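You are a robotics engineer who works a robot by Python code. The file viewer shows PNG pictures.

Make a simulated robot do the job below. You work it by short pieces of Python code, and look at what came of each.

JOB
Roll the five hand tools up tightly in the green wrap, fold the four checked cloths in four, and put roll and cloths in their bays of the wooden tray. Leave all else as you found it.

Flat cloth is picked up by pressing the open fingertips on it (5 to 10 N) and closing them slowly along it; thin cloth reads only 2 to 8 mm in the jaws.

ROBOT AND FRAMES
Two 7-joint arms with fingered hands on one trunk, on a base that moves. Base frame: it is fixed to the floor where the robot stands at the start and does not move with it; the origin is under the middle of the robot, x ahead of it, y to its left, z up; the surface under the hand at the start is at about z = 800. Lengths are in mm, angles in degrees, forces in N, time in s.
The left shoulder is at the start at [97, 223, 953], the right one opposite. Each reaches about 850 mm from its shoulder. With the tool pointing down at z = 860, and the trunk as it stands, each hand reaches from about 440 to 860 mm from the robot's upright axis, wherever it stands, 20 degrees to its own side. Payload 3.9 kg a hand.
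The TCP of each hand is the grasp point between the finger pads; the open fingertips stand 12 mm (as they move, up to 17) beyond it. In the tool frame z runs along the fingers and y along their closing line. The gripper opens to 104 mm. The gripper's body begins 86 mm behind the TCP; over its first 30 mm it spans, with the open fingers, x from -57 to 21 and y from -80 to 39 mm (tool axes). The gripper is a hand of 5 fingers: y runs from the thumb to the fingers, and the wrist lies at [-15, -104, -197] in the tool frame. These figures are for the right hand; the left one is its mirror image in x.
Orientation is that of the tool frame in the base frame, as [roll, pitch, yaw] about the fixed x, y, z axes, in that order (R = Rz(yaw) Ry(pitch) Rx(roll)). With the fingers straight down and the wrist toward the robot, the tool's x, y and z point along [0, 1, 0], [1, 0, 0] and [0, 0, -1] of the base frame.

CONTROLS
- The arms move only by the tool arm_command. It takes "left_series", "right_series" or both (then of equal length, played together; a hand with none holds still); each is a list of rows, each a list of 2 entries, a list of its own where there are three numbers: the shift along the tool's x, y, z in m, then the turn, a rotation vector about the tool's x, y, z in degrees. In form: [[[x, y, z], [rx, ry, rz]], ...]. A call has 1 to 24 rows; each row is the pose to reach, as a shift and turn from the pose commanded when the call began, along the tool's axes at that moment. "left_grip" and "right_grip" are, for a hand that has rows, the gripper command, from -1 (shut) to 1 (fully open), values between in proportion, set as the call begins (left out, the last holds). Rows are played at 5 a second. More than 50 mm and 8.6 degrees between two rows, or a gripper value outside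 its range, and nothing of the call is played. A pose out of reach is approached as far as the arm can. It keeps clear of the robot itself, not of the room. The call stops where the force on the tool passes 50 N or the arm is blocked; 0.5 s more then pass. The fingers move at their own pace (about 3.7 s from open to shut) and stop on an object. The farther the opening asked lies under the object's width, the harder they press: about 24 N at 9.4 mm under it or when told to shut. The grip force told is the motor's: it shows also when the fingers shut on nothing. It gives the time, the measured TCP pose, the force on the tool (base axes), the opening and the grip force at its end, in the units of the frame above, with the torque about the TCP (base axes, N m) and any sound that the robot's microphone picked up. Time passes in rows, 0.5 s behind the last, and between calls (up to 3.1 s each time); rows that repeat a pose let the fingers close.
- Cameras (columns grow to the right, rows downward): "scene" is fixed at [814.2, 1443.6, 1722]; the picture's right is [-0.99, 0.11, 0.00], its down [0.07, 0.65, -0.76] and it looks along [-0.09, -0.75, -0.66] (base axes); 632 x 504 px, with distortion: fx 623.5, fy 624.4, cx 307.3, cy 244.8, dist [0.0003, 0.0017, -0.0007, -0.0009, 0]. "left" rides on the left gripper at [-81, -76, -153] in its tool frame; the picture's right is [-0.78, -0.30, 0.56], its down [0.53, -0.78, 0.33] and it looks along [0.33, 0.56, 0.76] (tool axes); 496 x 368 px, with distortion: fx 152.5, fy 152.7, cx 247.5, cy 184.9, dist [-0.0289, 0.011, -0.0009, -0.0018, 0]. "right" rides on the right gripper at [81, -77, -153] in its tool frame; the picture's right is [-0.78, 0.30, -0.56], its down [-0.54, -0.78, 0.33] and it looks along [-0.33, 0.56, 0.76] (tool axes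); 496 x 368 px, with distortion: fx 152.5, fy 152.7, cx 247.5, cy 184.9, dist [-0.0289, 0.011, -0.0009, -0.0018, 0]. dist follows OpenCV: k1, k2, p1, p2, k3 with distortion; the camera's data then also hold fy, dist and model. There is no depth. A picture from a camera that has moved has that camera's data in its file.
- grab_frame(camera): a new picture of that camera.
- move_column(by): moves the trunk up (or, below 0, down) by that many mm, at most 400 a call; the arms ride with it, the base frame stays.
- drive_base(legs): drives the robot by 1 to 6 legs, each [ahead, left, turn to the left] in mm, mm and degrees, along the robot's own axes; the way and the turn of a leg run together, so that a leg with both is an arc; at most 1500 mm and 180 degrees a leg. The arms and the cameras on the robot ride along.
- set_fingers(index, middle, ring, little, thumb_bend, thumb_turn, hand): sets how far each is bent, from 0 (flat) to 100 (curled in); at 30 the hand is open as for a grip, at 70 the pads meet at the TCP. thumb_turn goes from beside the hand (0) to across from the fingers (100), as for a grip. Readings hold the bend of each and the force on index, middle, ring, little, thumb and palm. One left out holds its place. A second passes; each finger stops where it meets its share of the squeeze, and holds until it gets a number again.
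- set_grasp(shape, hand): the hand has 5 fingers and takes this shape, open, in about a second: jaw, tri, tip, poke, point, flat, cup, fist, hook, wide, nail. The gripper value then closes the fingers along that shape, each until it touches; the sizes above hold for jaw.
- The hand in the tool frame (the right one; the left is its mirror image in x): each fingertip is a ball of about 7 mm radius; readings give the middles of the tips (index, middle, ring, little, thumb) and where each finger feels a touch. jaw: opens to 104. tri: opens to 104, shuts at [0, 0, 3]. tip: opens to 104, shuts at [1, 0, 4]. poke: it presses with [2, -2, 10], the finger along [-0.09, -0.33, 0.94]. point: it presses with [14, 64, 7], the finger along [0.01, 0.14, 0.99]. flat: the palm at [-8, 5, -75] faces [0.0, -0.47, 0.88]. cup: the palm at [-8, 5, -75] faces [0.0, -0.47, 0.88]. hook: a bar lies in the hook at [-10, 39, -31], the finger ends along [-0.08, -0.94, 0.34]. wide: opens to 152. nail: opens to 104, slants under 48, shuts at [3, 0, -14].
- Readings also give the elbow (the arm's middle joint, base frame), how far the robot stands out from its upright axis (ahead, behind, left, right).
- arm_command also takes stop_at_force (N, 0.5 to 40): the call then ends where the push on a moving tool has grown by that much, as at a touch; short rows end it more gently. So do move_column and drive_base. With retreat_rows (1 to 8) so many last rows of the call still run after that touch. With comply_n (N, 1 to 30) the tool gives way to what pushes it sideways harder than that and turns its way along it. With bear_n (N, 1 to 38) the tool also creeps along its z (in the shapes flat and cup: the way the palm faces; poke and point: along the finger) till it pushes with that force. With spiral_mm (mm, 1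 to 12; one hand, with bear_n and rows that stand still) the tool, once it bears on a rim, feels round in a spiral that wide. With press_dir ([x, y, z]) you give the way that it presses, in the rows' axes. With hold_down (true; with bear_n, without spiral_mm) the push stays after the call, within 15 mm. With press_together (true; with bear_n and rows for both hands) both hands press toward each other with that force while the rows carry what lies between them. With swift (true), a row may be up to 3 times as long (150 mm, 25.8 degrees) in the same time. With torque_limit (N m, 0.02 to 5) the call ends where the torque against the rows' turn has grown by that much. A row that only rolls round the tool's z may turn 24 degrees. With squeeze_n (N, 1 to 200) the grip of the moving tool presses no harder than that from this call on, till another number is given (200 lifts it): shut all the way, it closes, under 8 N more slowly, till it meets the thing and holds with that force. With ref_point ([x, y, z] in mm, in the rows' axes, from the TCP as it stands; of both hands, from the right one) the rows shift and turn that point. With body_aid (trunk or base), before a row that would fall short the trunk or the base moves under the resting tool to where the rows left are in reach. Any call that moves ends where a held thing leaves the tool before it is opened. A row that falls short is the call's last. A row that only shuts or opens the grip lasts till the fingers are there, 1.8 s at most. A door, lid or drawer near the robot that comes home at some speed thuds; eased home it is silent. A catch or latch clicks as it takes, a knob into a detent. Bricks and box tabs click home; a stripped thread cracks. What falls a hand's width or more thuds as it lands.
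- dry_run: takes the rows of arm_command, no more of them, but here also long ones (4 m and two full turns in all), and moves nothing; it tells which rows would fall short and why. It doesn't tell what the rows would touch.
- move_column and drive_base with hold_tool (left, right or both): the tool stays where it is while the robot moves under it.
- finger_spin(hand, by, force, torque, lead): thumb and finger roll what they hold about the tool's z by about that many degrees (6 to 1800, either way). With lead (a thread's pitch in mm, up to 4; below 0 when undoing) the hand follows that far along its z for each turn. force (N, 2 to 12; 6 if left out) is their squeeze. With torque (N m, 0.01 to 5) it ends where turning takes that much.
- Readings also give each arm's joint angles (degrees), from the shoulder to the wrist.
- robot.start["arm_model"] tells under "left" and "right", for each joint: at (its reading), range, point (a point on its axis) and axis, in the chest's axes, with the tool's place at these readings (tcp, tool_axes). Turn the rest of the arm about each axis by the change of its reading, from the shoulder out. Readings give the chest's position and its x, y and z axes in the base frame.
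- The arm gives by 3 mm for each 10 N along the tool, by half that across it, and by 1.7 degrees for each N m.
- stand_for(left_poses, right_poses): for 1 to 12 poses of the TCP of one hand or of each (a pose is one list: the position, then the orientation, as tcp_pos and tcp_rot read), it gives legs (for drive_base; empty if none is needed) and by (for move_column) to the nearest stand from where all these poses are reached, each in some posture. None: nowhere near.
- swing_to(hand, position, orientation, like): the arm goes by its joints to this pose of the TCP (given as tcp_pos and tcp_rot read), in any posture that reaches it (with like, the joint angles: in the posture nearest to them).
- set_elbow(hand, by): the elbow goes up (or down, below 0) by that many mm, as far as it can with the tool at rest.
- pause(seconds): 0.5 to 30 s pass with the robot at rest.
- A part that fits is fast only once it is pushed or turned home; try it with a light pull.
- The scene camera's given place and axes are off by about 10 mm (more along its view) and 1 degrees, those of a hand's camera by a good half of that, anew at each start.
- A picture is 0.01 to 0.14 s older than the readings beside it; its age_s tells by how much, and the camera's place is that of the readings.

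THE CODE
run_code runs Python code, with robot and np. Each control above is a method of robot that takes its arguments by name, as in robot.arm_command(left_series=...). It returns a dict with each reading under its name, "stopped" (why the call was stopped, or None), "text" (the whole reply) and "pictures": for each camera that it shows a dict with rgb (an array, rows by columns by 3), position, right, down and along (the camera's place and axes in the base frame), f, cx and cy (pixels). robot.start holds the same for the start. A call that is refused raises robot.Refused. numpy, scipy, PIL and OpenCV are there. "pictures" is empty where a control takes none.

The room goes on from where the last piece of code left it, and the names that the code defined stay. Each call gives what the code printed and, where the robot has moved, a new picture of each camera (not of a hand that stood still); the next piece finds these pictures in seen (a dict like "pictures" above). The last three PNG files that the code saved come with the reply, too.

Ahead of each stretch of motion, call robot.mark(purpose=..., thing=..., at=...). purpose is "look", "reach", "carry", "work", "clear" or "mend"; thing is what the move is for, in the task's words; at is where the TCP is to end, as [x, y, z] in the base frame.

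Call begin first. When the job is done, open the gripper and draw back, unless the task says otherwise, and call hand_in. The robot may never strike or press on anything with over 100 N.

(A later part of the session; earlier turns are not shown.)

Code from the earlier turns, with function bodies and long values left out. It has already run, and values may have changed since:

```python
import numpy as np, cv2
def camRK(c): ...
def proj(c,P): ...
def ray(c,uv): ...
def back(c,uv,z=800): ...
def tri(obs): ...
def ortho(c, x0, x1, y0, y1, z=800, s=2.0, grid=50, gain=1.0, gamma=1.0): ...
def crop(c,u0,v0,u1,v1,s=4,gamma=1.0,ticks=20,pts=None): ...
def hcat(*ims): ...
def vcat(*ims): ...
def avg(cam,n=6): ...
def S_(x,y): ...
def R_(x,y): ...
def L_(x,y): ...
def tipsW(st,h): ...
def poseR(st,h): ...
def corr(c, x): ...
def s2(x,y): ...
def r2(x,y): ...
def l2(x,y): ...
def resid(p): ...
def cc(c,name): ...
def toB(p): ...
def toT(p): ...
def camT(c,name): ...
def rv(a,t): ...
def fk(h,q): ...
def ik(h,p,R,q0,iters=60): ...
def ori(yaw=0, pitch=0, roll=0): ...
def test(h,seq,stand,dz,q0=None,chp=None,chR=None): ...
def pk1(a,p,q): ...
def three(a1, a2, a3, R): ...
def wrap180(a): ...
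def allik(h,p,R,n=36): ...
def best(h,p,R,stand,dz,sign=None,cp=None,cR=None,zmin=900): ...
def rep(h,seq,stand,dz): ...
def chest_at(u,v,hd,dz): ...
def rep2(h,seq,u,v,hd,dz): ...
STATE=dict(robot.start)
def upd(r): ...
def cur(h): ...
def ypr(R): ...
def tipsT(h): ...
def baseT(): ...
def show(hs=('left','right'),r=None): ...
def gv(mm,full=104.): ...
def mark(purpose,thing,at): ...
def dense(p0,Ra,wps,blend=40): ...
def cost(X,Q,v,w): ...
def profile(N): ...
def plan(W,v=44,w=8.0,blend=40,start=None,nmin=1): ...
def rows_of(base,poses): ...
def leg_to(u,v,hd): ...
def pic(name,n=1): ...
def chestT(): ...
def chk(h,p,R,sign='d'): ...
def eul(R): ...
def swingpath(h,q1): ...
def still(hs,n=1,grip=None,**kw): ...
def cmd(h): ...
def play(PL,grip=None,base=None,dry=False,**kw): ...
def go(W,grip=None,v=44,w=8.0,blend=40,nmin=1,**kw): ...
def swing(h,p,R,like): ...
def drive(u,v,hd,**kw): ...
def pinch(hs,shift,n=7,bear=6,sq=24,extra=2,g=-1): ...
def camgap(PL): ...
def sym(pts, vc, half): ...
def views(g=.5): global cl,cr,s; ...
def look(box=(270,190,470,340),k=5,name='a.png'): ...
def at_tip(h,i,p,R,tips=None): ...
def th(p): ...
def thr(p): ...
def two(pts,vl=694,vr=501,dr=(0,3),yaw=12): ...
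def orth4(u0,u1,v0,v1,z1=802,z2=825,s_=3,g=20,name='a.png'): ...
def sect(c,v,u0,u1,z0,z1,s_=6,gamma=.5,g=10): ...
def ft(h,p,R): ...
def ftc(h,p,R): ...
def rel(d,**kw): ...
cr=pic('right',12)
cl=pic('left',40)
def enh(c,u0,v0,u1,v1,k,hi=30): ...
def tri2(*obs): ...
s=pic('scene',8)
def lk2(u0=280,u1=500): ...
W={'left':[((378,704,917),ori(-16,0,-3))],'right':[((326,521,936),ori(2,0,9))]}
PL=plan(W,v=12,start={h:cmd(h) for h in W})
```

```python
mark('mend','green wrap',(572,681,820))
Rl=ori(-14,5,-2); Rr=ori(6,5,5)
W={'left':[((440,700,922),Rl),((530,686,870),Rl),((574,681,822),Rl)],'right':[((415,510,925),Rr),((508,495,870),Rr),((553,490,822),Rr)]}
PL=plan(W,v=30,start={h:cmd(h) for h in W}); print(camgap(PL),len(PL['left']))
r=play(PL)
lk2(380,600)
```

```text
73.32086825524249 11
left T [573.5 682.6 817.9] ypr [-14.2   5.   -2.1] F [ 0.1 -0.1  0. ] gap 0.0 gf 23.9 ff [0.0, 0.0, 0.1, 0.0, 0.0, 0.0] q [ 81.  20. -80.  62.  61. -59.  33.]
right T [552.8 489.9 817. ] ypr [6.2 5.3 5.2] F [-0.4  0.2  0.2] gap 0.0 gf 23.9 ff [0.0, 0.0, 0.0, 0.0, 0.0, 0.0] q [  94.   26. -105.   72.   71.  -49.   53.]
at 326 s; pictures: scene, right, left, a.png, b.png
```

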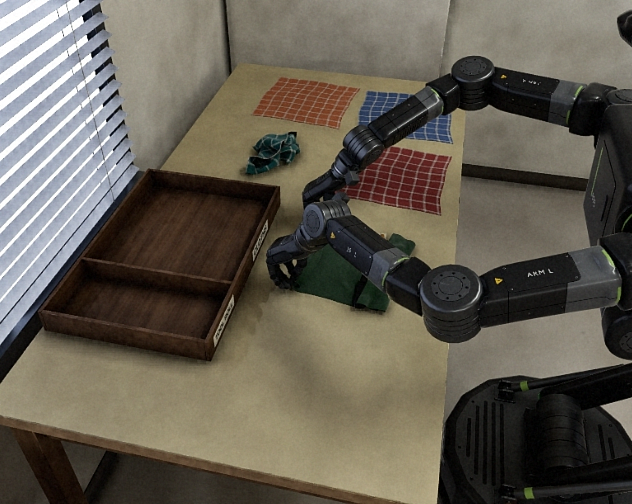

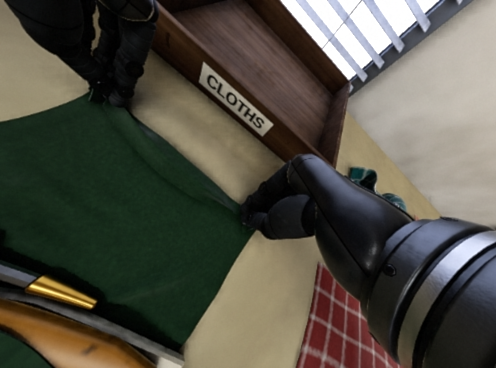

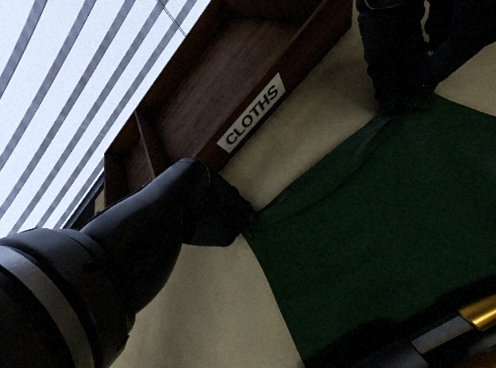

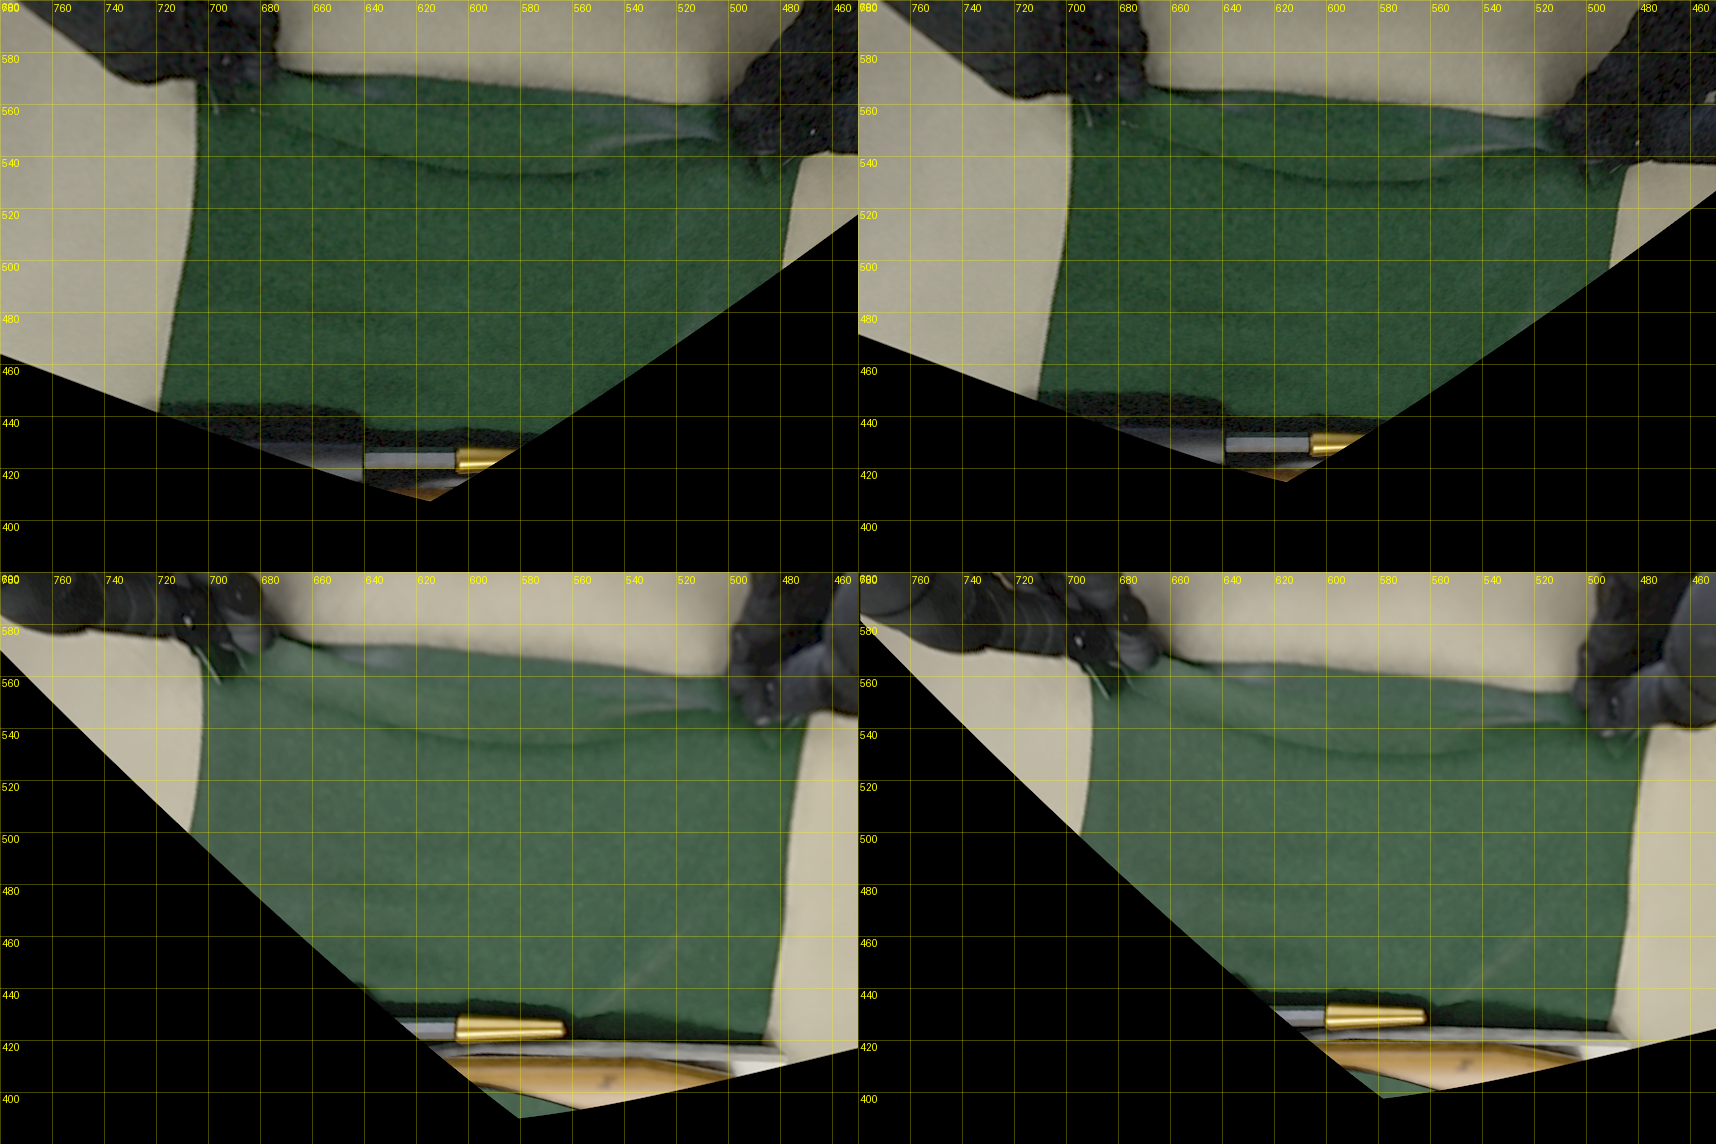

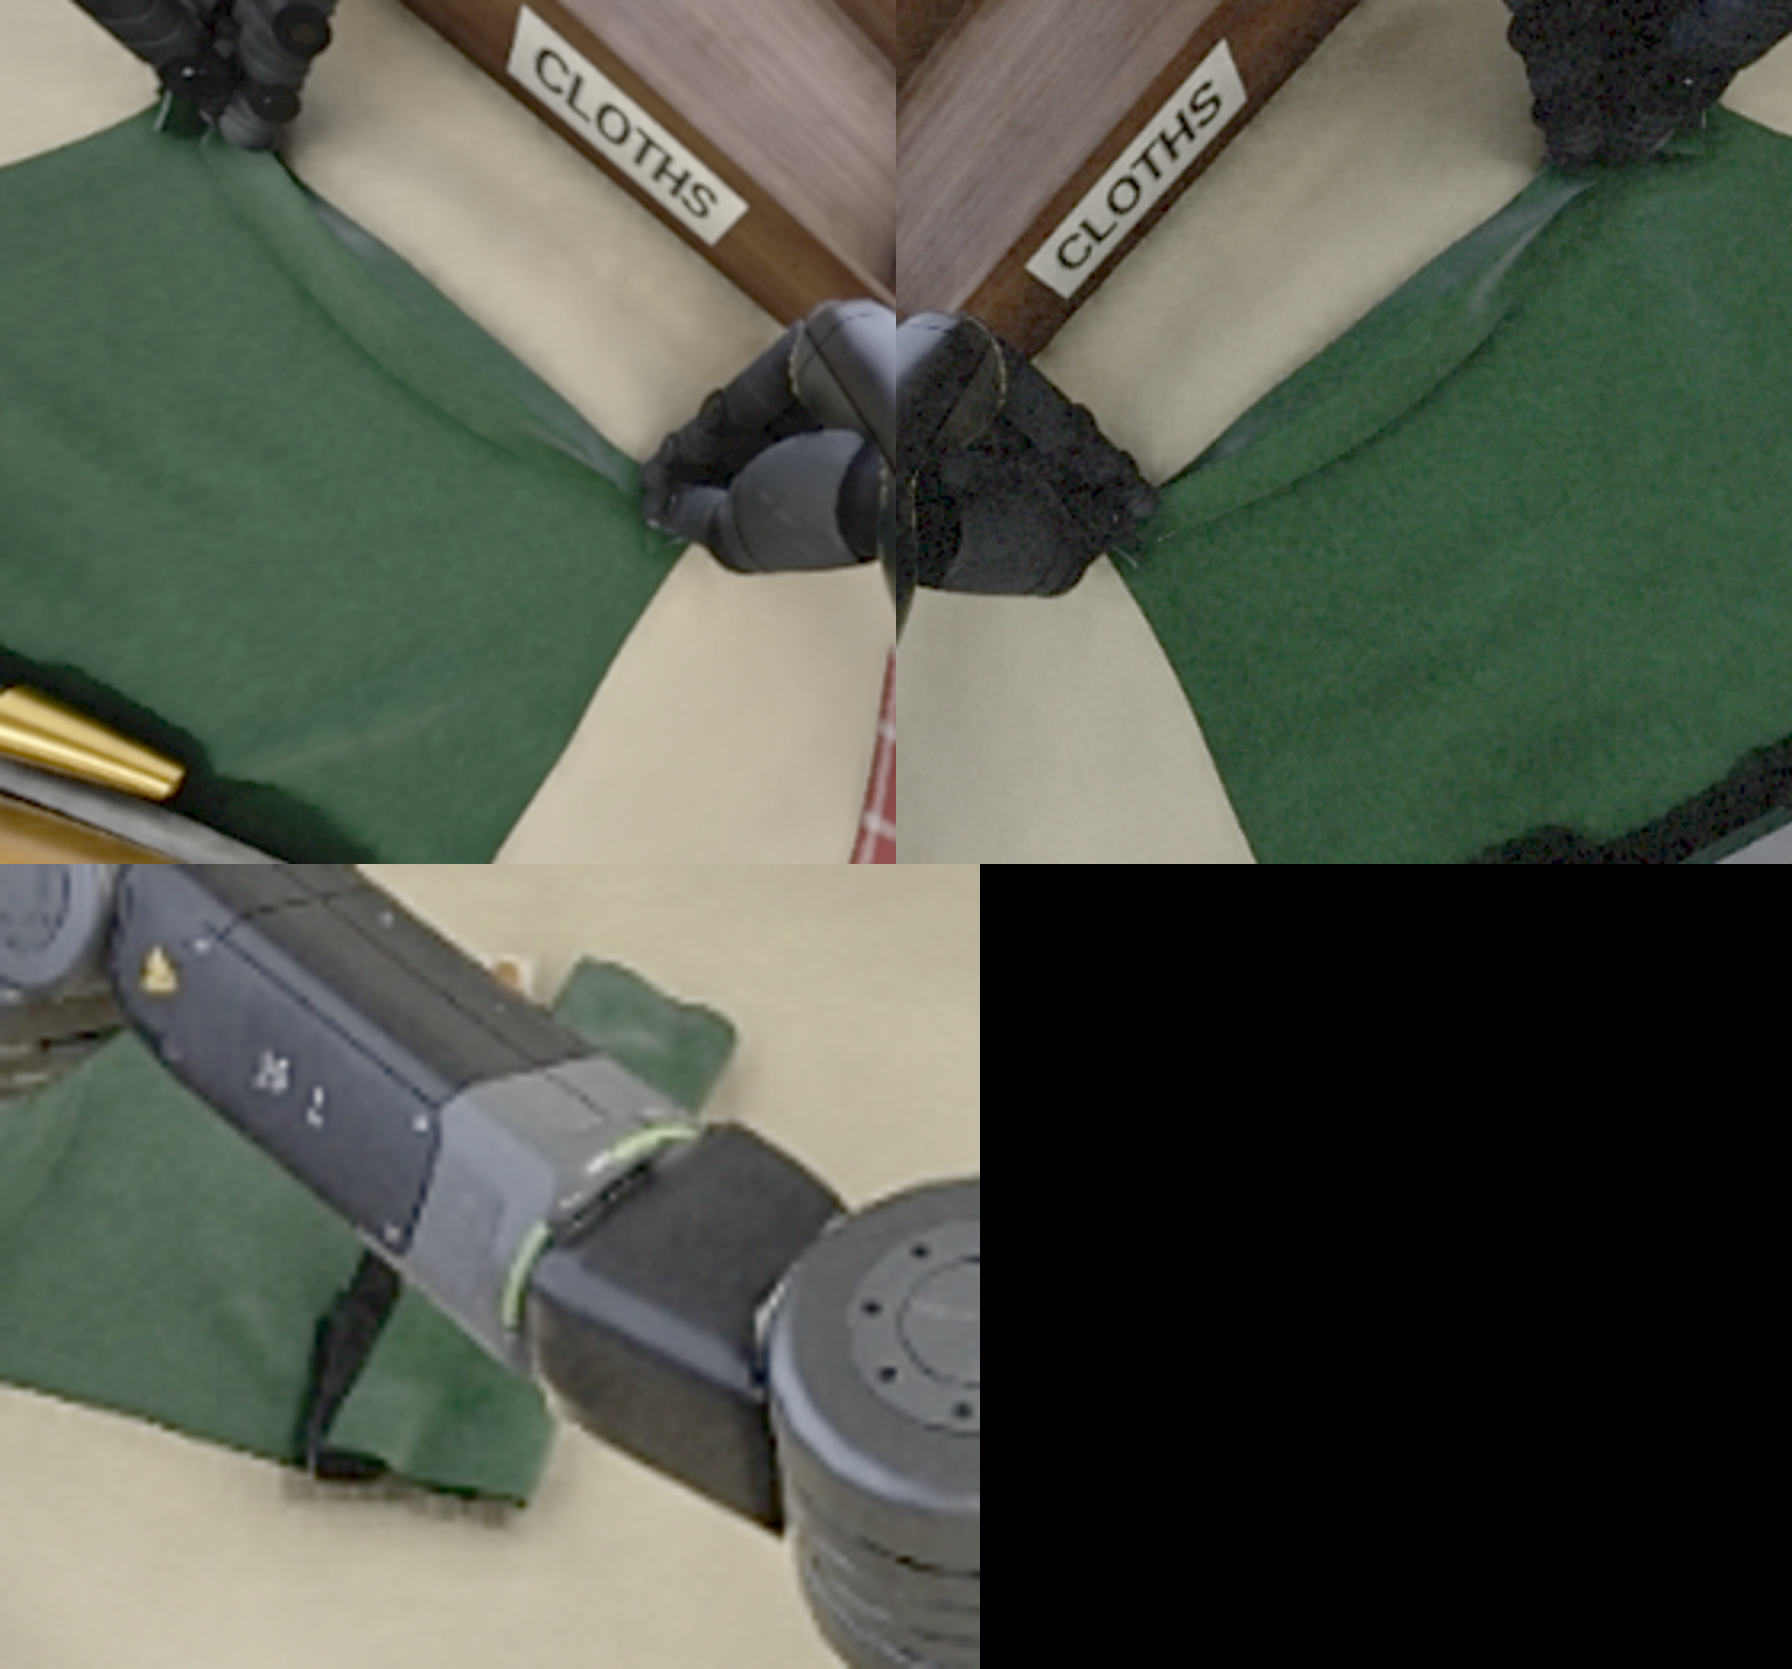

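```python
mark('mend','green wrap',(540,682,835))
r=still(('left','right'),2,grip={'left':gv(16),'right':gv(16)})
Rl=ori(-16,0,-2); Rr=ori(6,0,3)
W={'left':[((574,681,836),Rl),((540,683,838),Rl)],'right':[((553,491,836),Rr),((520,495,838),Rr)]}
r=go(W,v=20,blend=12)
lk2(400,620)
print(tipsT('left')); print(tipsT('right'))
```

```text
left T [573.7 682.2 817.5] ypr [-14.2   5.   -2.1] F [ 0.1 -0.2 -0.1] gap 18.2 gf 0.1 ff [0.0, 0.1, 0.1, 0.0, 0.1, 0.2] q [ 81.  20. -80.  62.  60. -59.  33.]
right T [552.9 489.1 816.6] ypr [6.2 5.2 5.1] F [-0.2 -0.5 -0.2] gap 17.1 gf 0.1 ff [0.0, 0.1, 0.0, 0.0, 0.0, 0.0] q [  94.   26. -105.   72.   71.  -49.   53.]
left T [540.1 684.5 833.5] ypr [-15.9   0.2  -2.1] F [ 0.  -0.1 -0.1] gap 18.2 gf 0.0 ff [0.0, 0.0, 0.0, 0.1, 0.1, 0.0] q [ 81.  28. -82.  80.  55. -59.  42.]
right T [519.9 494.6 832.8] ypr [6.1 0.3 2.9] F [ 0.1 -0.4 -0.2] gap 16.8 gf 0.1 ff [0.0, 0.0, 0.0, 0.0, 0.1, 0.1] q [  96.   31. -106.   88.   58.  -52.   67.]
[[553.2 674.3 829.7]
 [557.7 691.  829.5]
 [563.6 707.3 832.5]
 [568.6 722.  844.7]
 [523.6 688.9 831.3]]
[[534.1 502.  828.7]
 [536.2 485.6 827.8]
 [539.4 468.  831.3]
 [542.8 453.4 842.4]
 [504.  493.1 830. ]]
at 328 s; pictures: scene, right, left, a.png, b.png
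```

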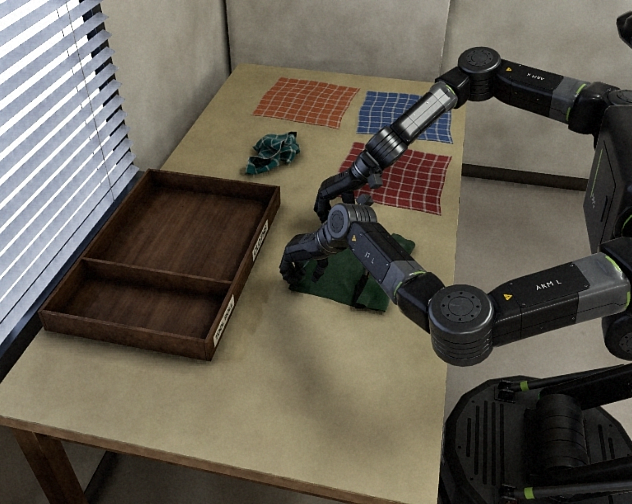

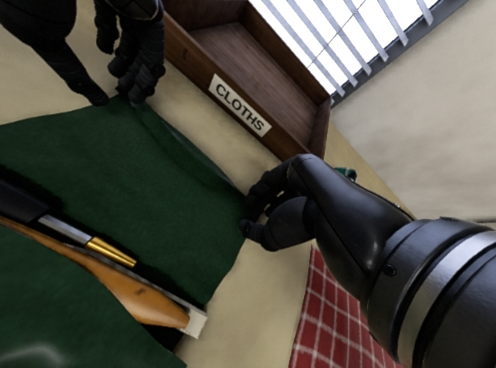

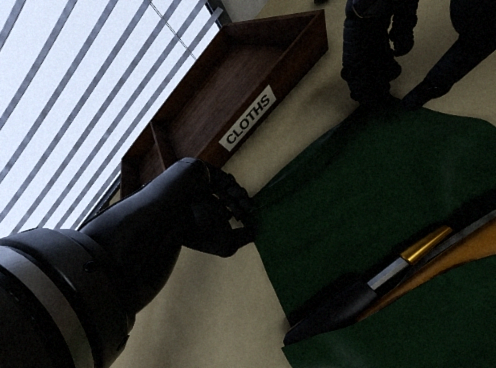

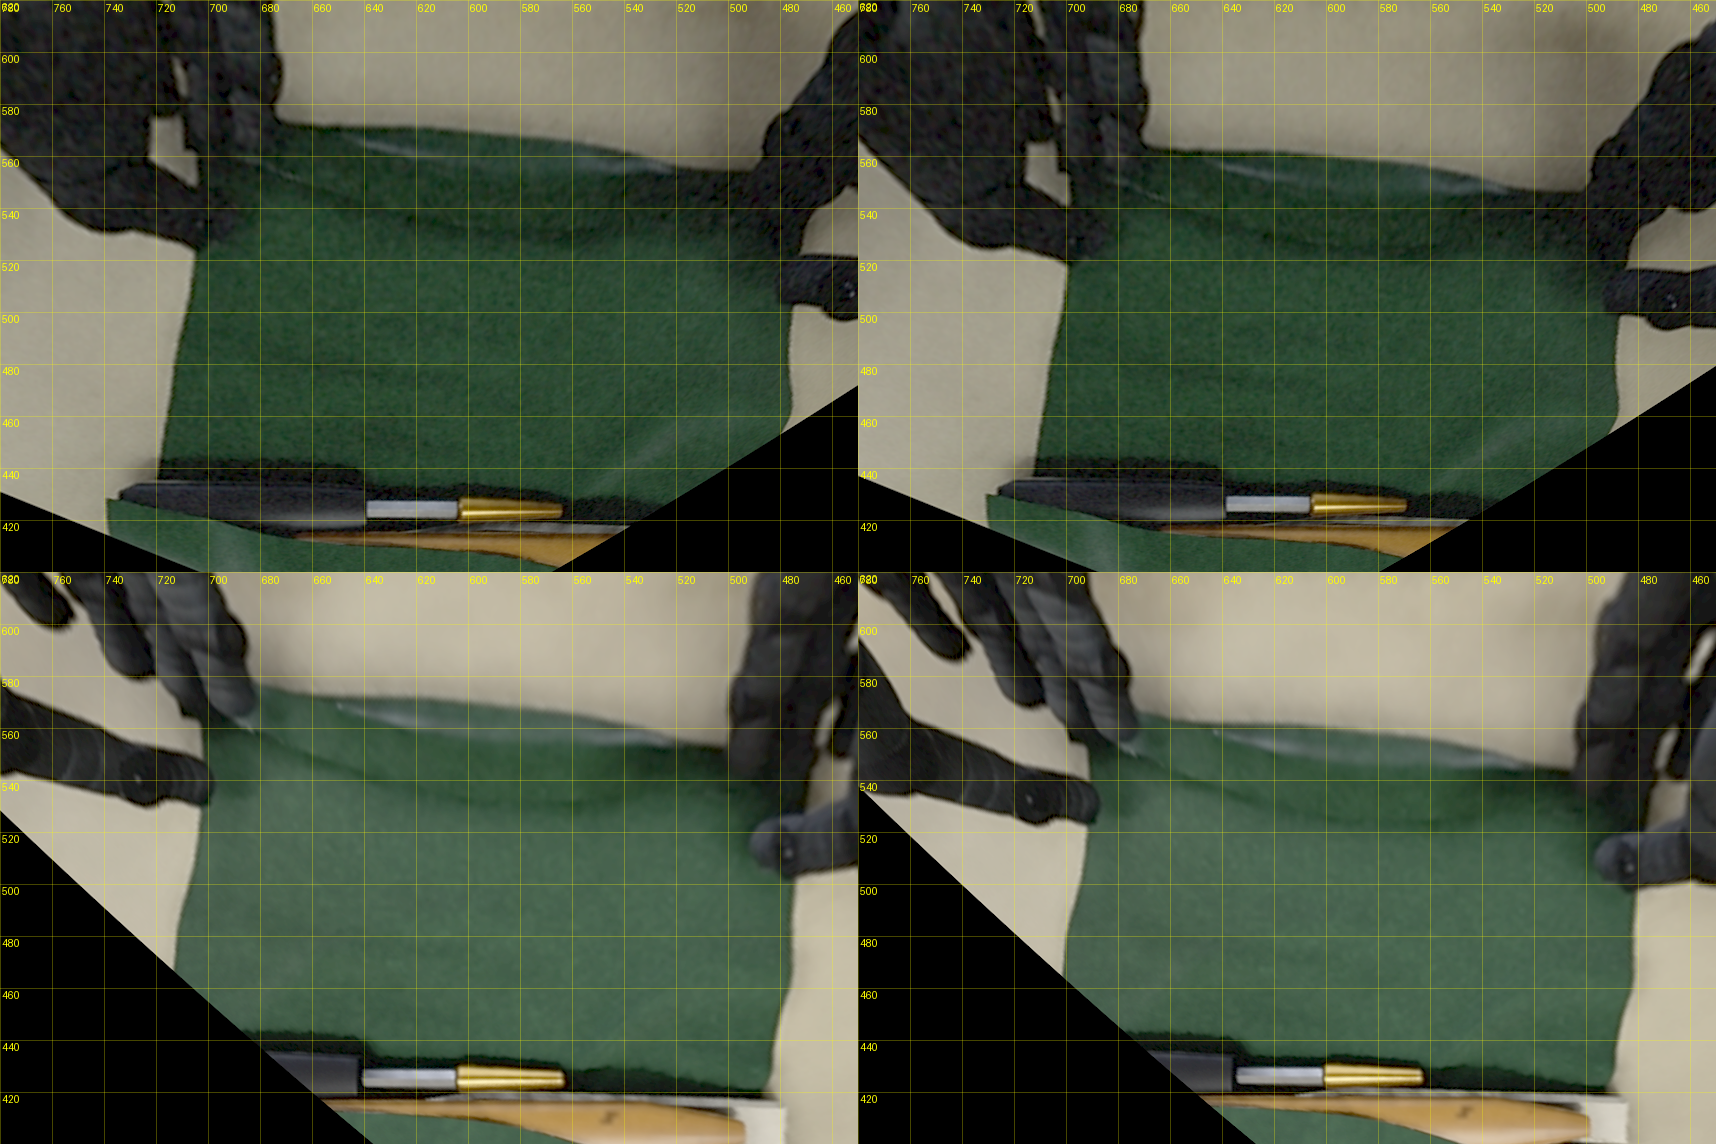

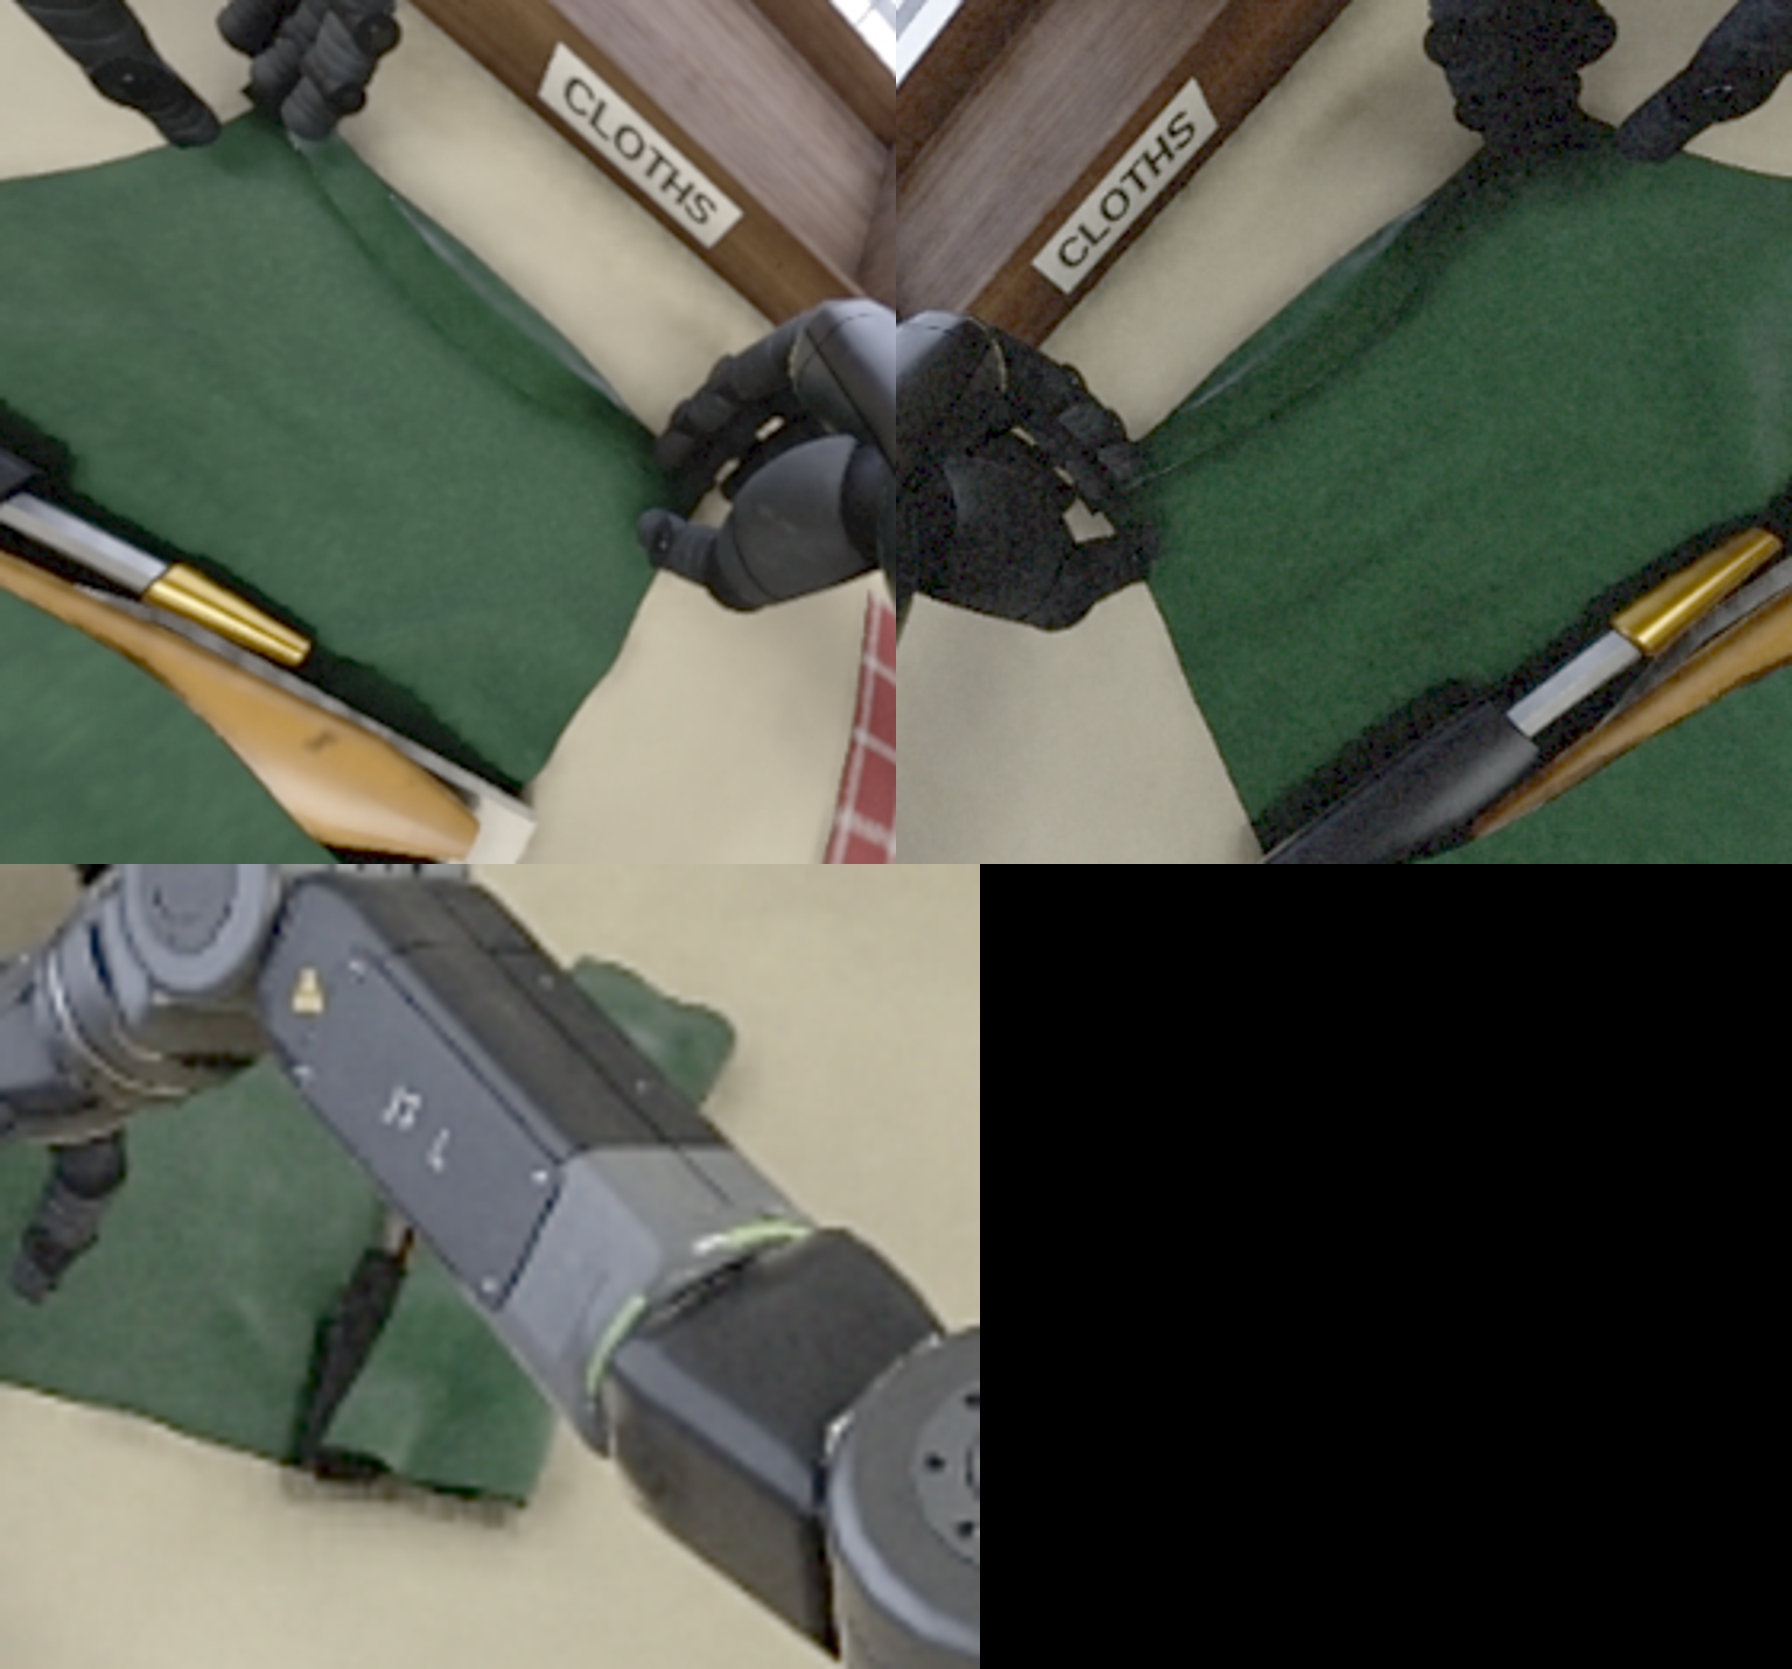

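```python
for h,sg,p in (('left',-1,(420,730,830)),('right',1,(390,490,830))):
    for yw in (50,70,90):
        for pt in (0,-20,-35):
            print(h,yw,pt,chk(h,np.array(p,float),ori(sg*yw,pt,0)))
print(STATE['left_joint angles'] if 'left_joint angles' in STATE else [k for k in STATE if 'joint' in k])
print([ (j['range']) for j in robot.start['arm_model']['right']['joints']] if 'joints' in robot.start['arm_model']['right'] else robot.start['arm_model']['right'])
```

```text
left 50 0 (40, array([ 49.,  37., -42., 103.,  61., -74.,  -6.]), array([ 147., 1008.,  930.]))
left 50 -20 (35, array([ 32.,  40., -28., 108.,  64., -54., -17.]), array([  81., 1023.,  891.]))
left 50 -35 (36, array([ 20.,  37., -19., 108.,  76., -41., -35.]), array([  35., 1012.,  861.]))
left 70 0 (49, array([ 65.,  43., -62.,  95.,  86., -64., -28.]), array([ 172., 1032.,  996.]))
left 70 -20 (48, array([ 43.,  42., -37.,  95.,  92., -59., -45.]), array([ 115., 1031.,  923.]))
left 70 -35 (51, array([ 29.,  33., -18.,  92.,  98., -62., -61.]), array([ 79., 996., 868.]))
left 90 0 (52, array([ 83.,  42., -86.,  85., 112., -61., -57.]), array([ 201., 1024., 1060.]))
left 90 -20 (44, array([ 62.,  43., -61.,  80., 119., -65., -72.]), array([ 165., 1033.,  986.]))
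left 90 -35 (41, array([ 48.,  37., -40.,  73., 122., -73., -81.]), array([ 143., 1010.,  928.]))
right 50 0 (34, array([  92.,   48., -101.,  110.,   71.,  -42.,   20.]), array([ 184.,  146., 1093.]))
right 50 -20 (28, array([  89.,   57., -108.,  115.,   41.,  -18.,   40.]), array([ 144.,  112., 1083.]))
right 50 -35 (29, array([  84.,   60., -112.,  115.,  -55.,  -13.,  129.]), array([ 126.,  101., 1068.]))
right 70 0 (41, array([ 88.,  47., -96., 102.,  94., -45., -19.]), array([ 187.,  150., 1080.]))
right 70 -20 (40, array([ 81.,  55., -95., 104., 118., -26., -48.]), array([ 146.,  117., 1059.]))
right 70 -35 (43, array([ 37.,  49., -44., 101., 114., -39., -62.]), array([ 81., 135., 931.]))
right 90 0 (51, array([ 86.,  43., -91.,  93., 110., -56., -50.]), array([ 200.,  166., 1069.]))
right 90 -20 (50, array([ 58.,  44., -58.,  89., 114., -62., -65.]), array([152., 158., 972.]))
right 90 -35 (42, array([ 45.,  40., -42.,  83., 121., -67., -77.]), array([126., 173., 922.]))
[80.8, 27.8, -81.8, 79.8, 55.0, -58.6, 42.4]
{'at': [138.5, 12.9, -83.31, 98.04, -95.58, 95.99, -95.42], 'range': [[-66.0, 170.0], [-23.0, 147.0], [-147.0, 147.0], [2.0, 144.0], [-164.0, 164.0], [-115.0, 115.0], [-172.0, 172.0]], 'point': [[37.9, -155.6, -0.2], [38.0, -225.1, -0.3], [101.3, -247.1, 71.5], [250.3, -279.2, 244.1], [260.1, -185.2, 272.8], [253.5, 18.3, 301.8], [298.6, 18.4, 270.3]], 'axis': [[0.0007, -1.0, -0.002], [0.7503, 0.0018, -0.6611], [0.6445, -0.2243, 0.7309], [-0.7623, -0.1153, 0.6368], [-0.0321, 0.9895, 0.1407], [-0.5693, 0.0976, -0.8163], [0.8204, 0.0025, -0.5718]], 'slides': [False, False, False, False, False, False, False], 'tcp': [414.1, 34.0, 146.9], 'tool_axes': [[-0.0002, 1.0, 0.0041], [0.9504, -0.0011, 0.3111], [0.3111, 0.004, -0.9504]]}
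at 328 s; pictures: none, as the robot has not moved
```

```python
mark('mend','green wrap',(521,586,814))
Rr=ori(-6.5,-4.5,0)
W={'left':[((500,740,865),ori(-40,-8,0)),((430,775,870),ori(-85,-25,0))],'right':[((520,540,838),ori(0,-2,0)),((521,586,832),Rr),((521,586,820),Rr)]}
PL=plan(W,v=35,start={h:cmd(h) for h in W},blend=15); print(camgap(PL),len(PL['left']))
d=play(PL,dry=True)['text']; print(d[:60])
if 'every row is in reach' in d and camgap(PL)>62:
    r=play(PL,grip={'left':gv(60)})
    print(tipsT('right')); print(tipsT('left'))
    lk2(400,620)
```

```text
81.11294075218697 11
dry 11 every row is in reach
left fingertips at the last pose, as now bent (base frame): [[640.0, 592.0, 868.0], [656.0, 589.0, 868.0], [673.0, 585.0, 872.0], [689.0, 587.0, 884.0], [652.0, 620.0, 856.0]]
right fingertips at the last pose, as now bent (base frame): [[693.0, 395.0, 812.0], [686.0, 379.0, 812.0], [679.0, 364.0, 816.0], [674.0, 351.0, 828.0], [662.0, 402.0, 811.0]]
every row is in reach
left fingertips at the last pose, as n
left T [430.5 777.2 865.9] ypr [-84.8 -25.3  -0.4] F [0.  0.  0.1] gap 58.8 gf 0.1 ff [0.1, 0.0, 0.0, 0.1, 0.0, 0.0] q [ 64.  50. -60.  79. 128. -65. -75.]
right T [521.  585.2 815.1] ypr [-6.5 -4.1  0.1] F [ 0.2 -0.5 -0.4] gap 16.8 gf 0.1 ff [0.0, 0.0, 0.1, 0.1, 0.0, 0.0] q [  94.   13. -108.   80.   48.  -66.   91.]
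[[536.7 589.2 811.9]
 [535.2 572.6 811.8]
 [534.2 555.  816.2]
 [533.4 540.7 828.2]
 [505.3 587.1 811.1]]
[[427.7 741.9 877.7]
 [444.8 743.  878.4]
 [460.8 746.6 881.7]
 [475.2 751.3 893.4]
 [428.2 810.  846.8]]
at 331 s; pictures: scene, right, left, a.png, b.png
```

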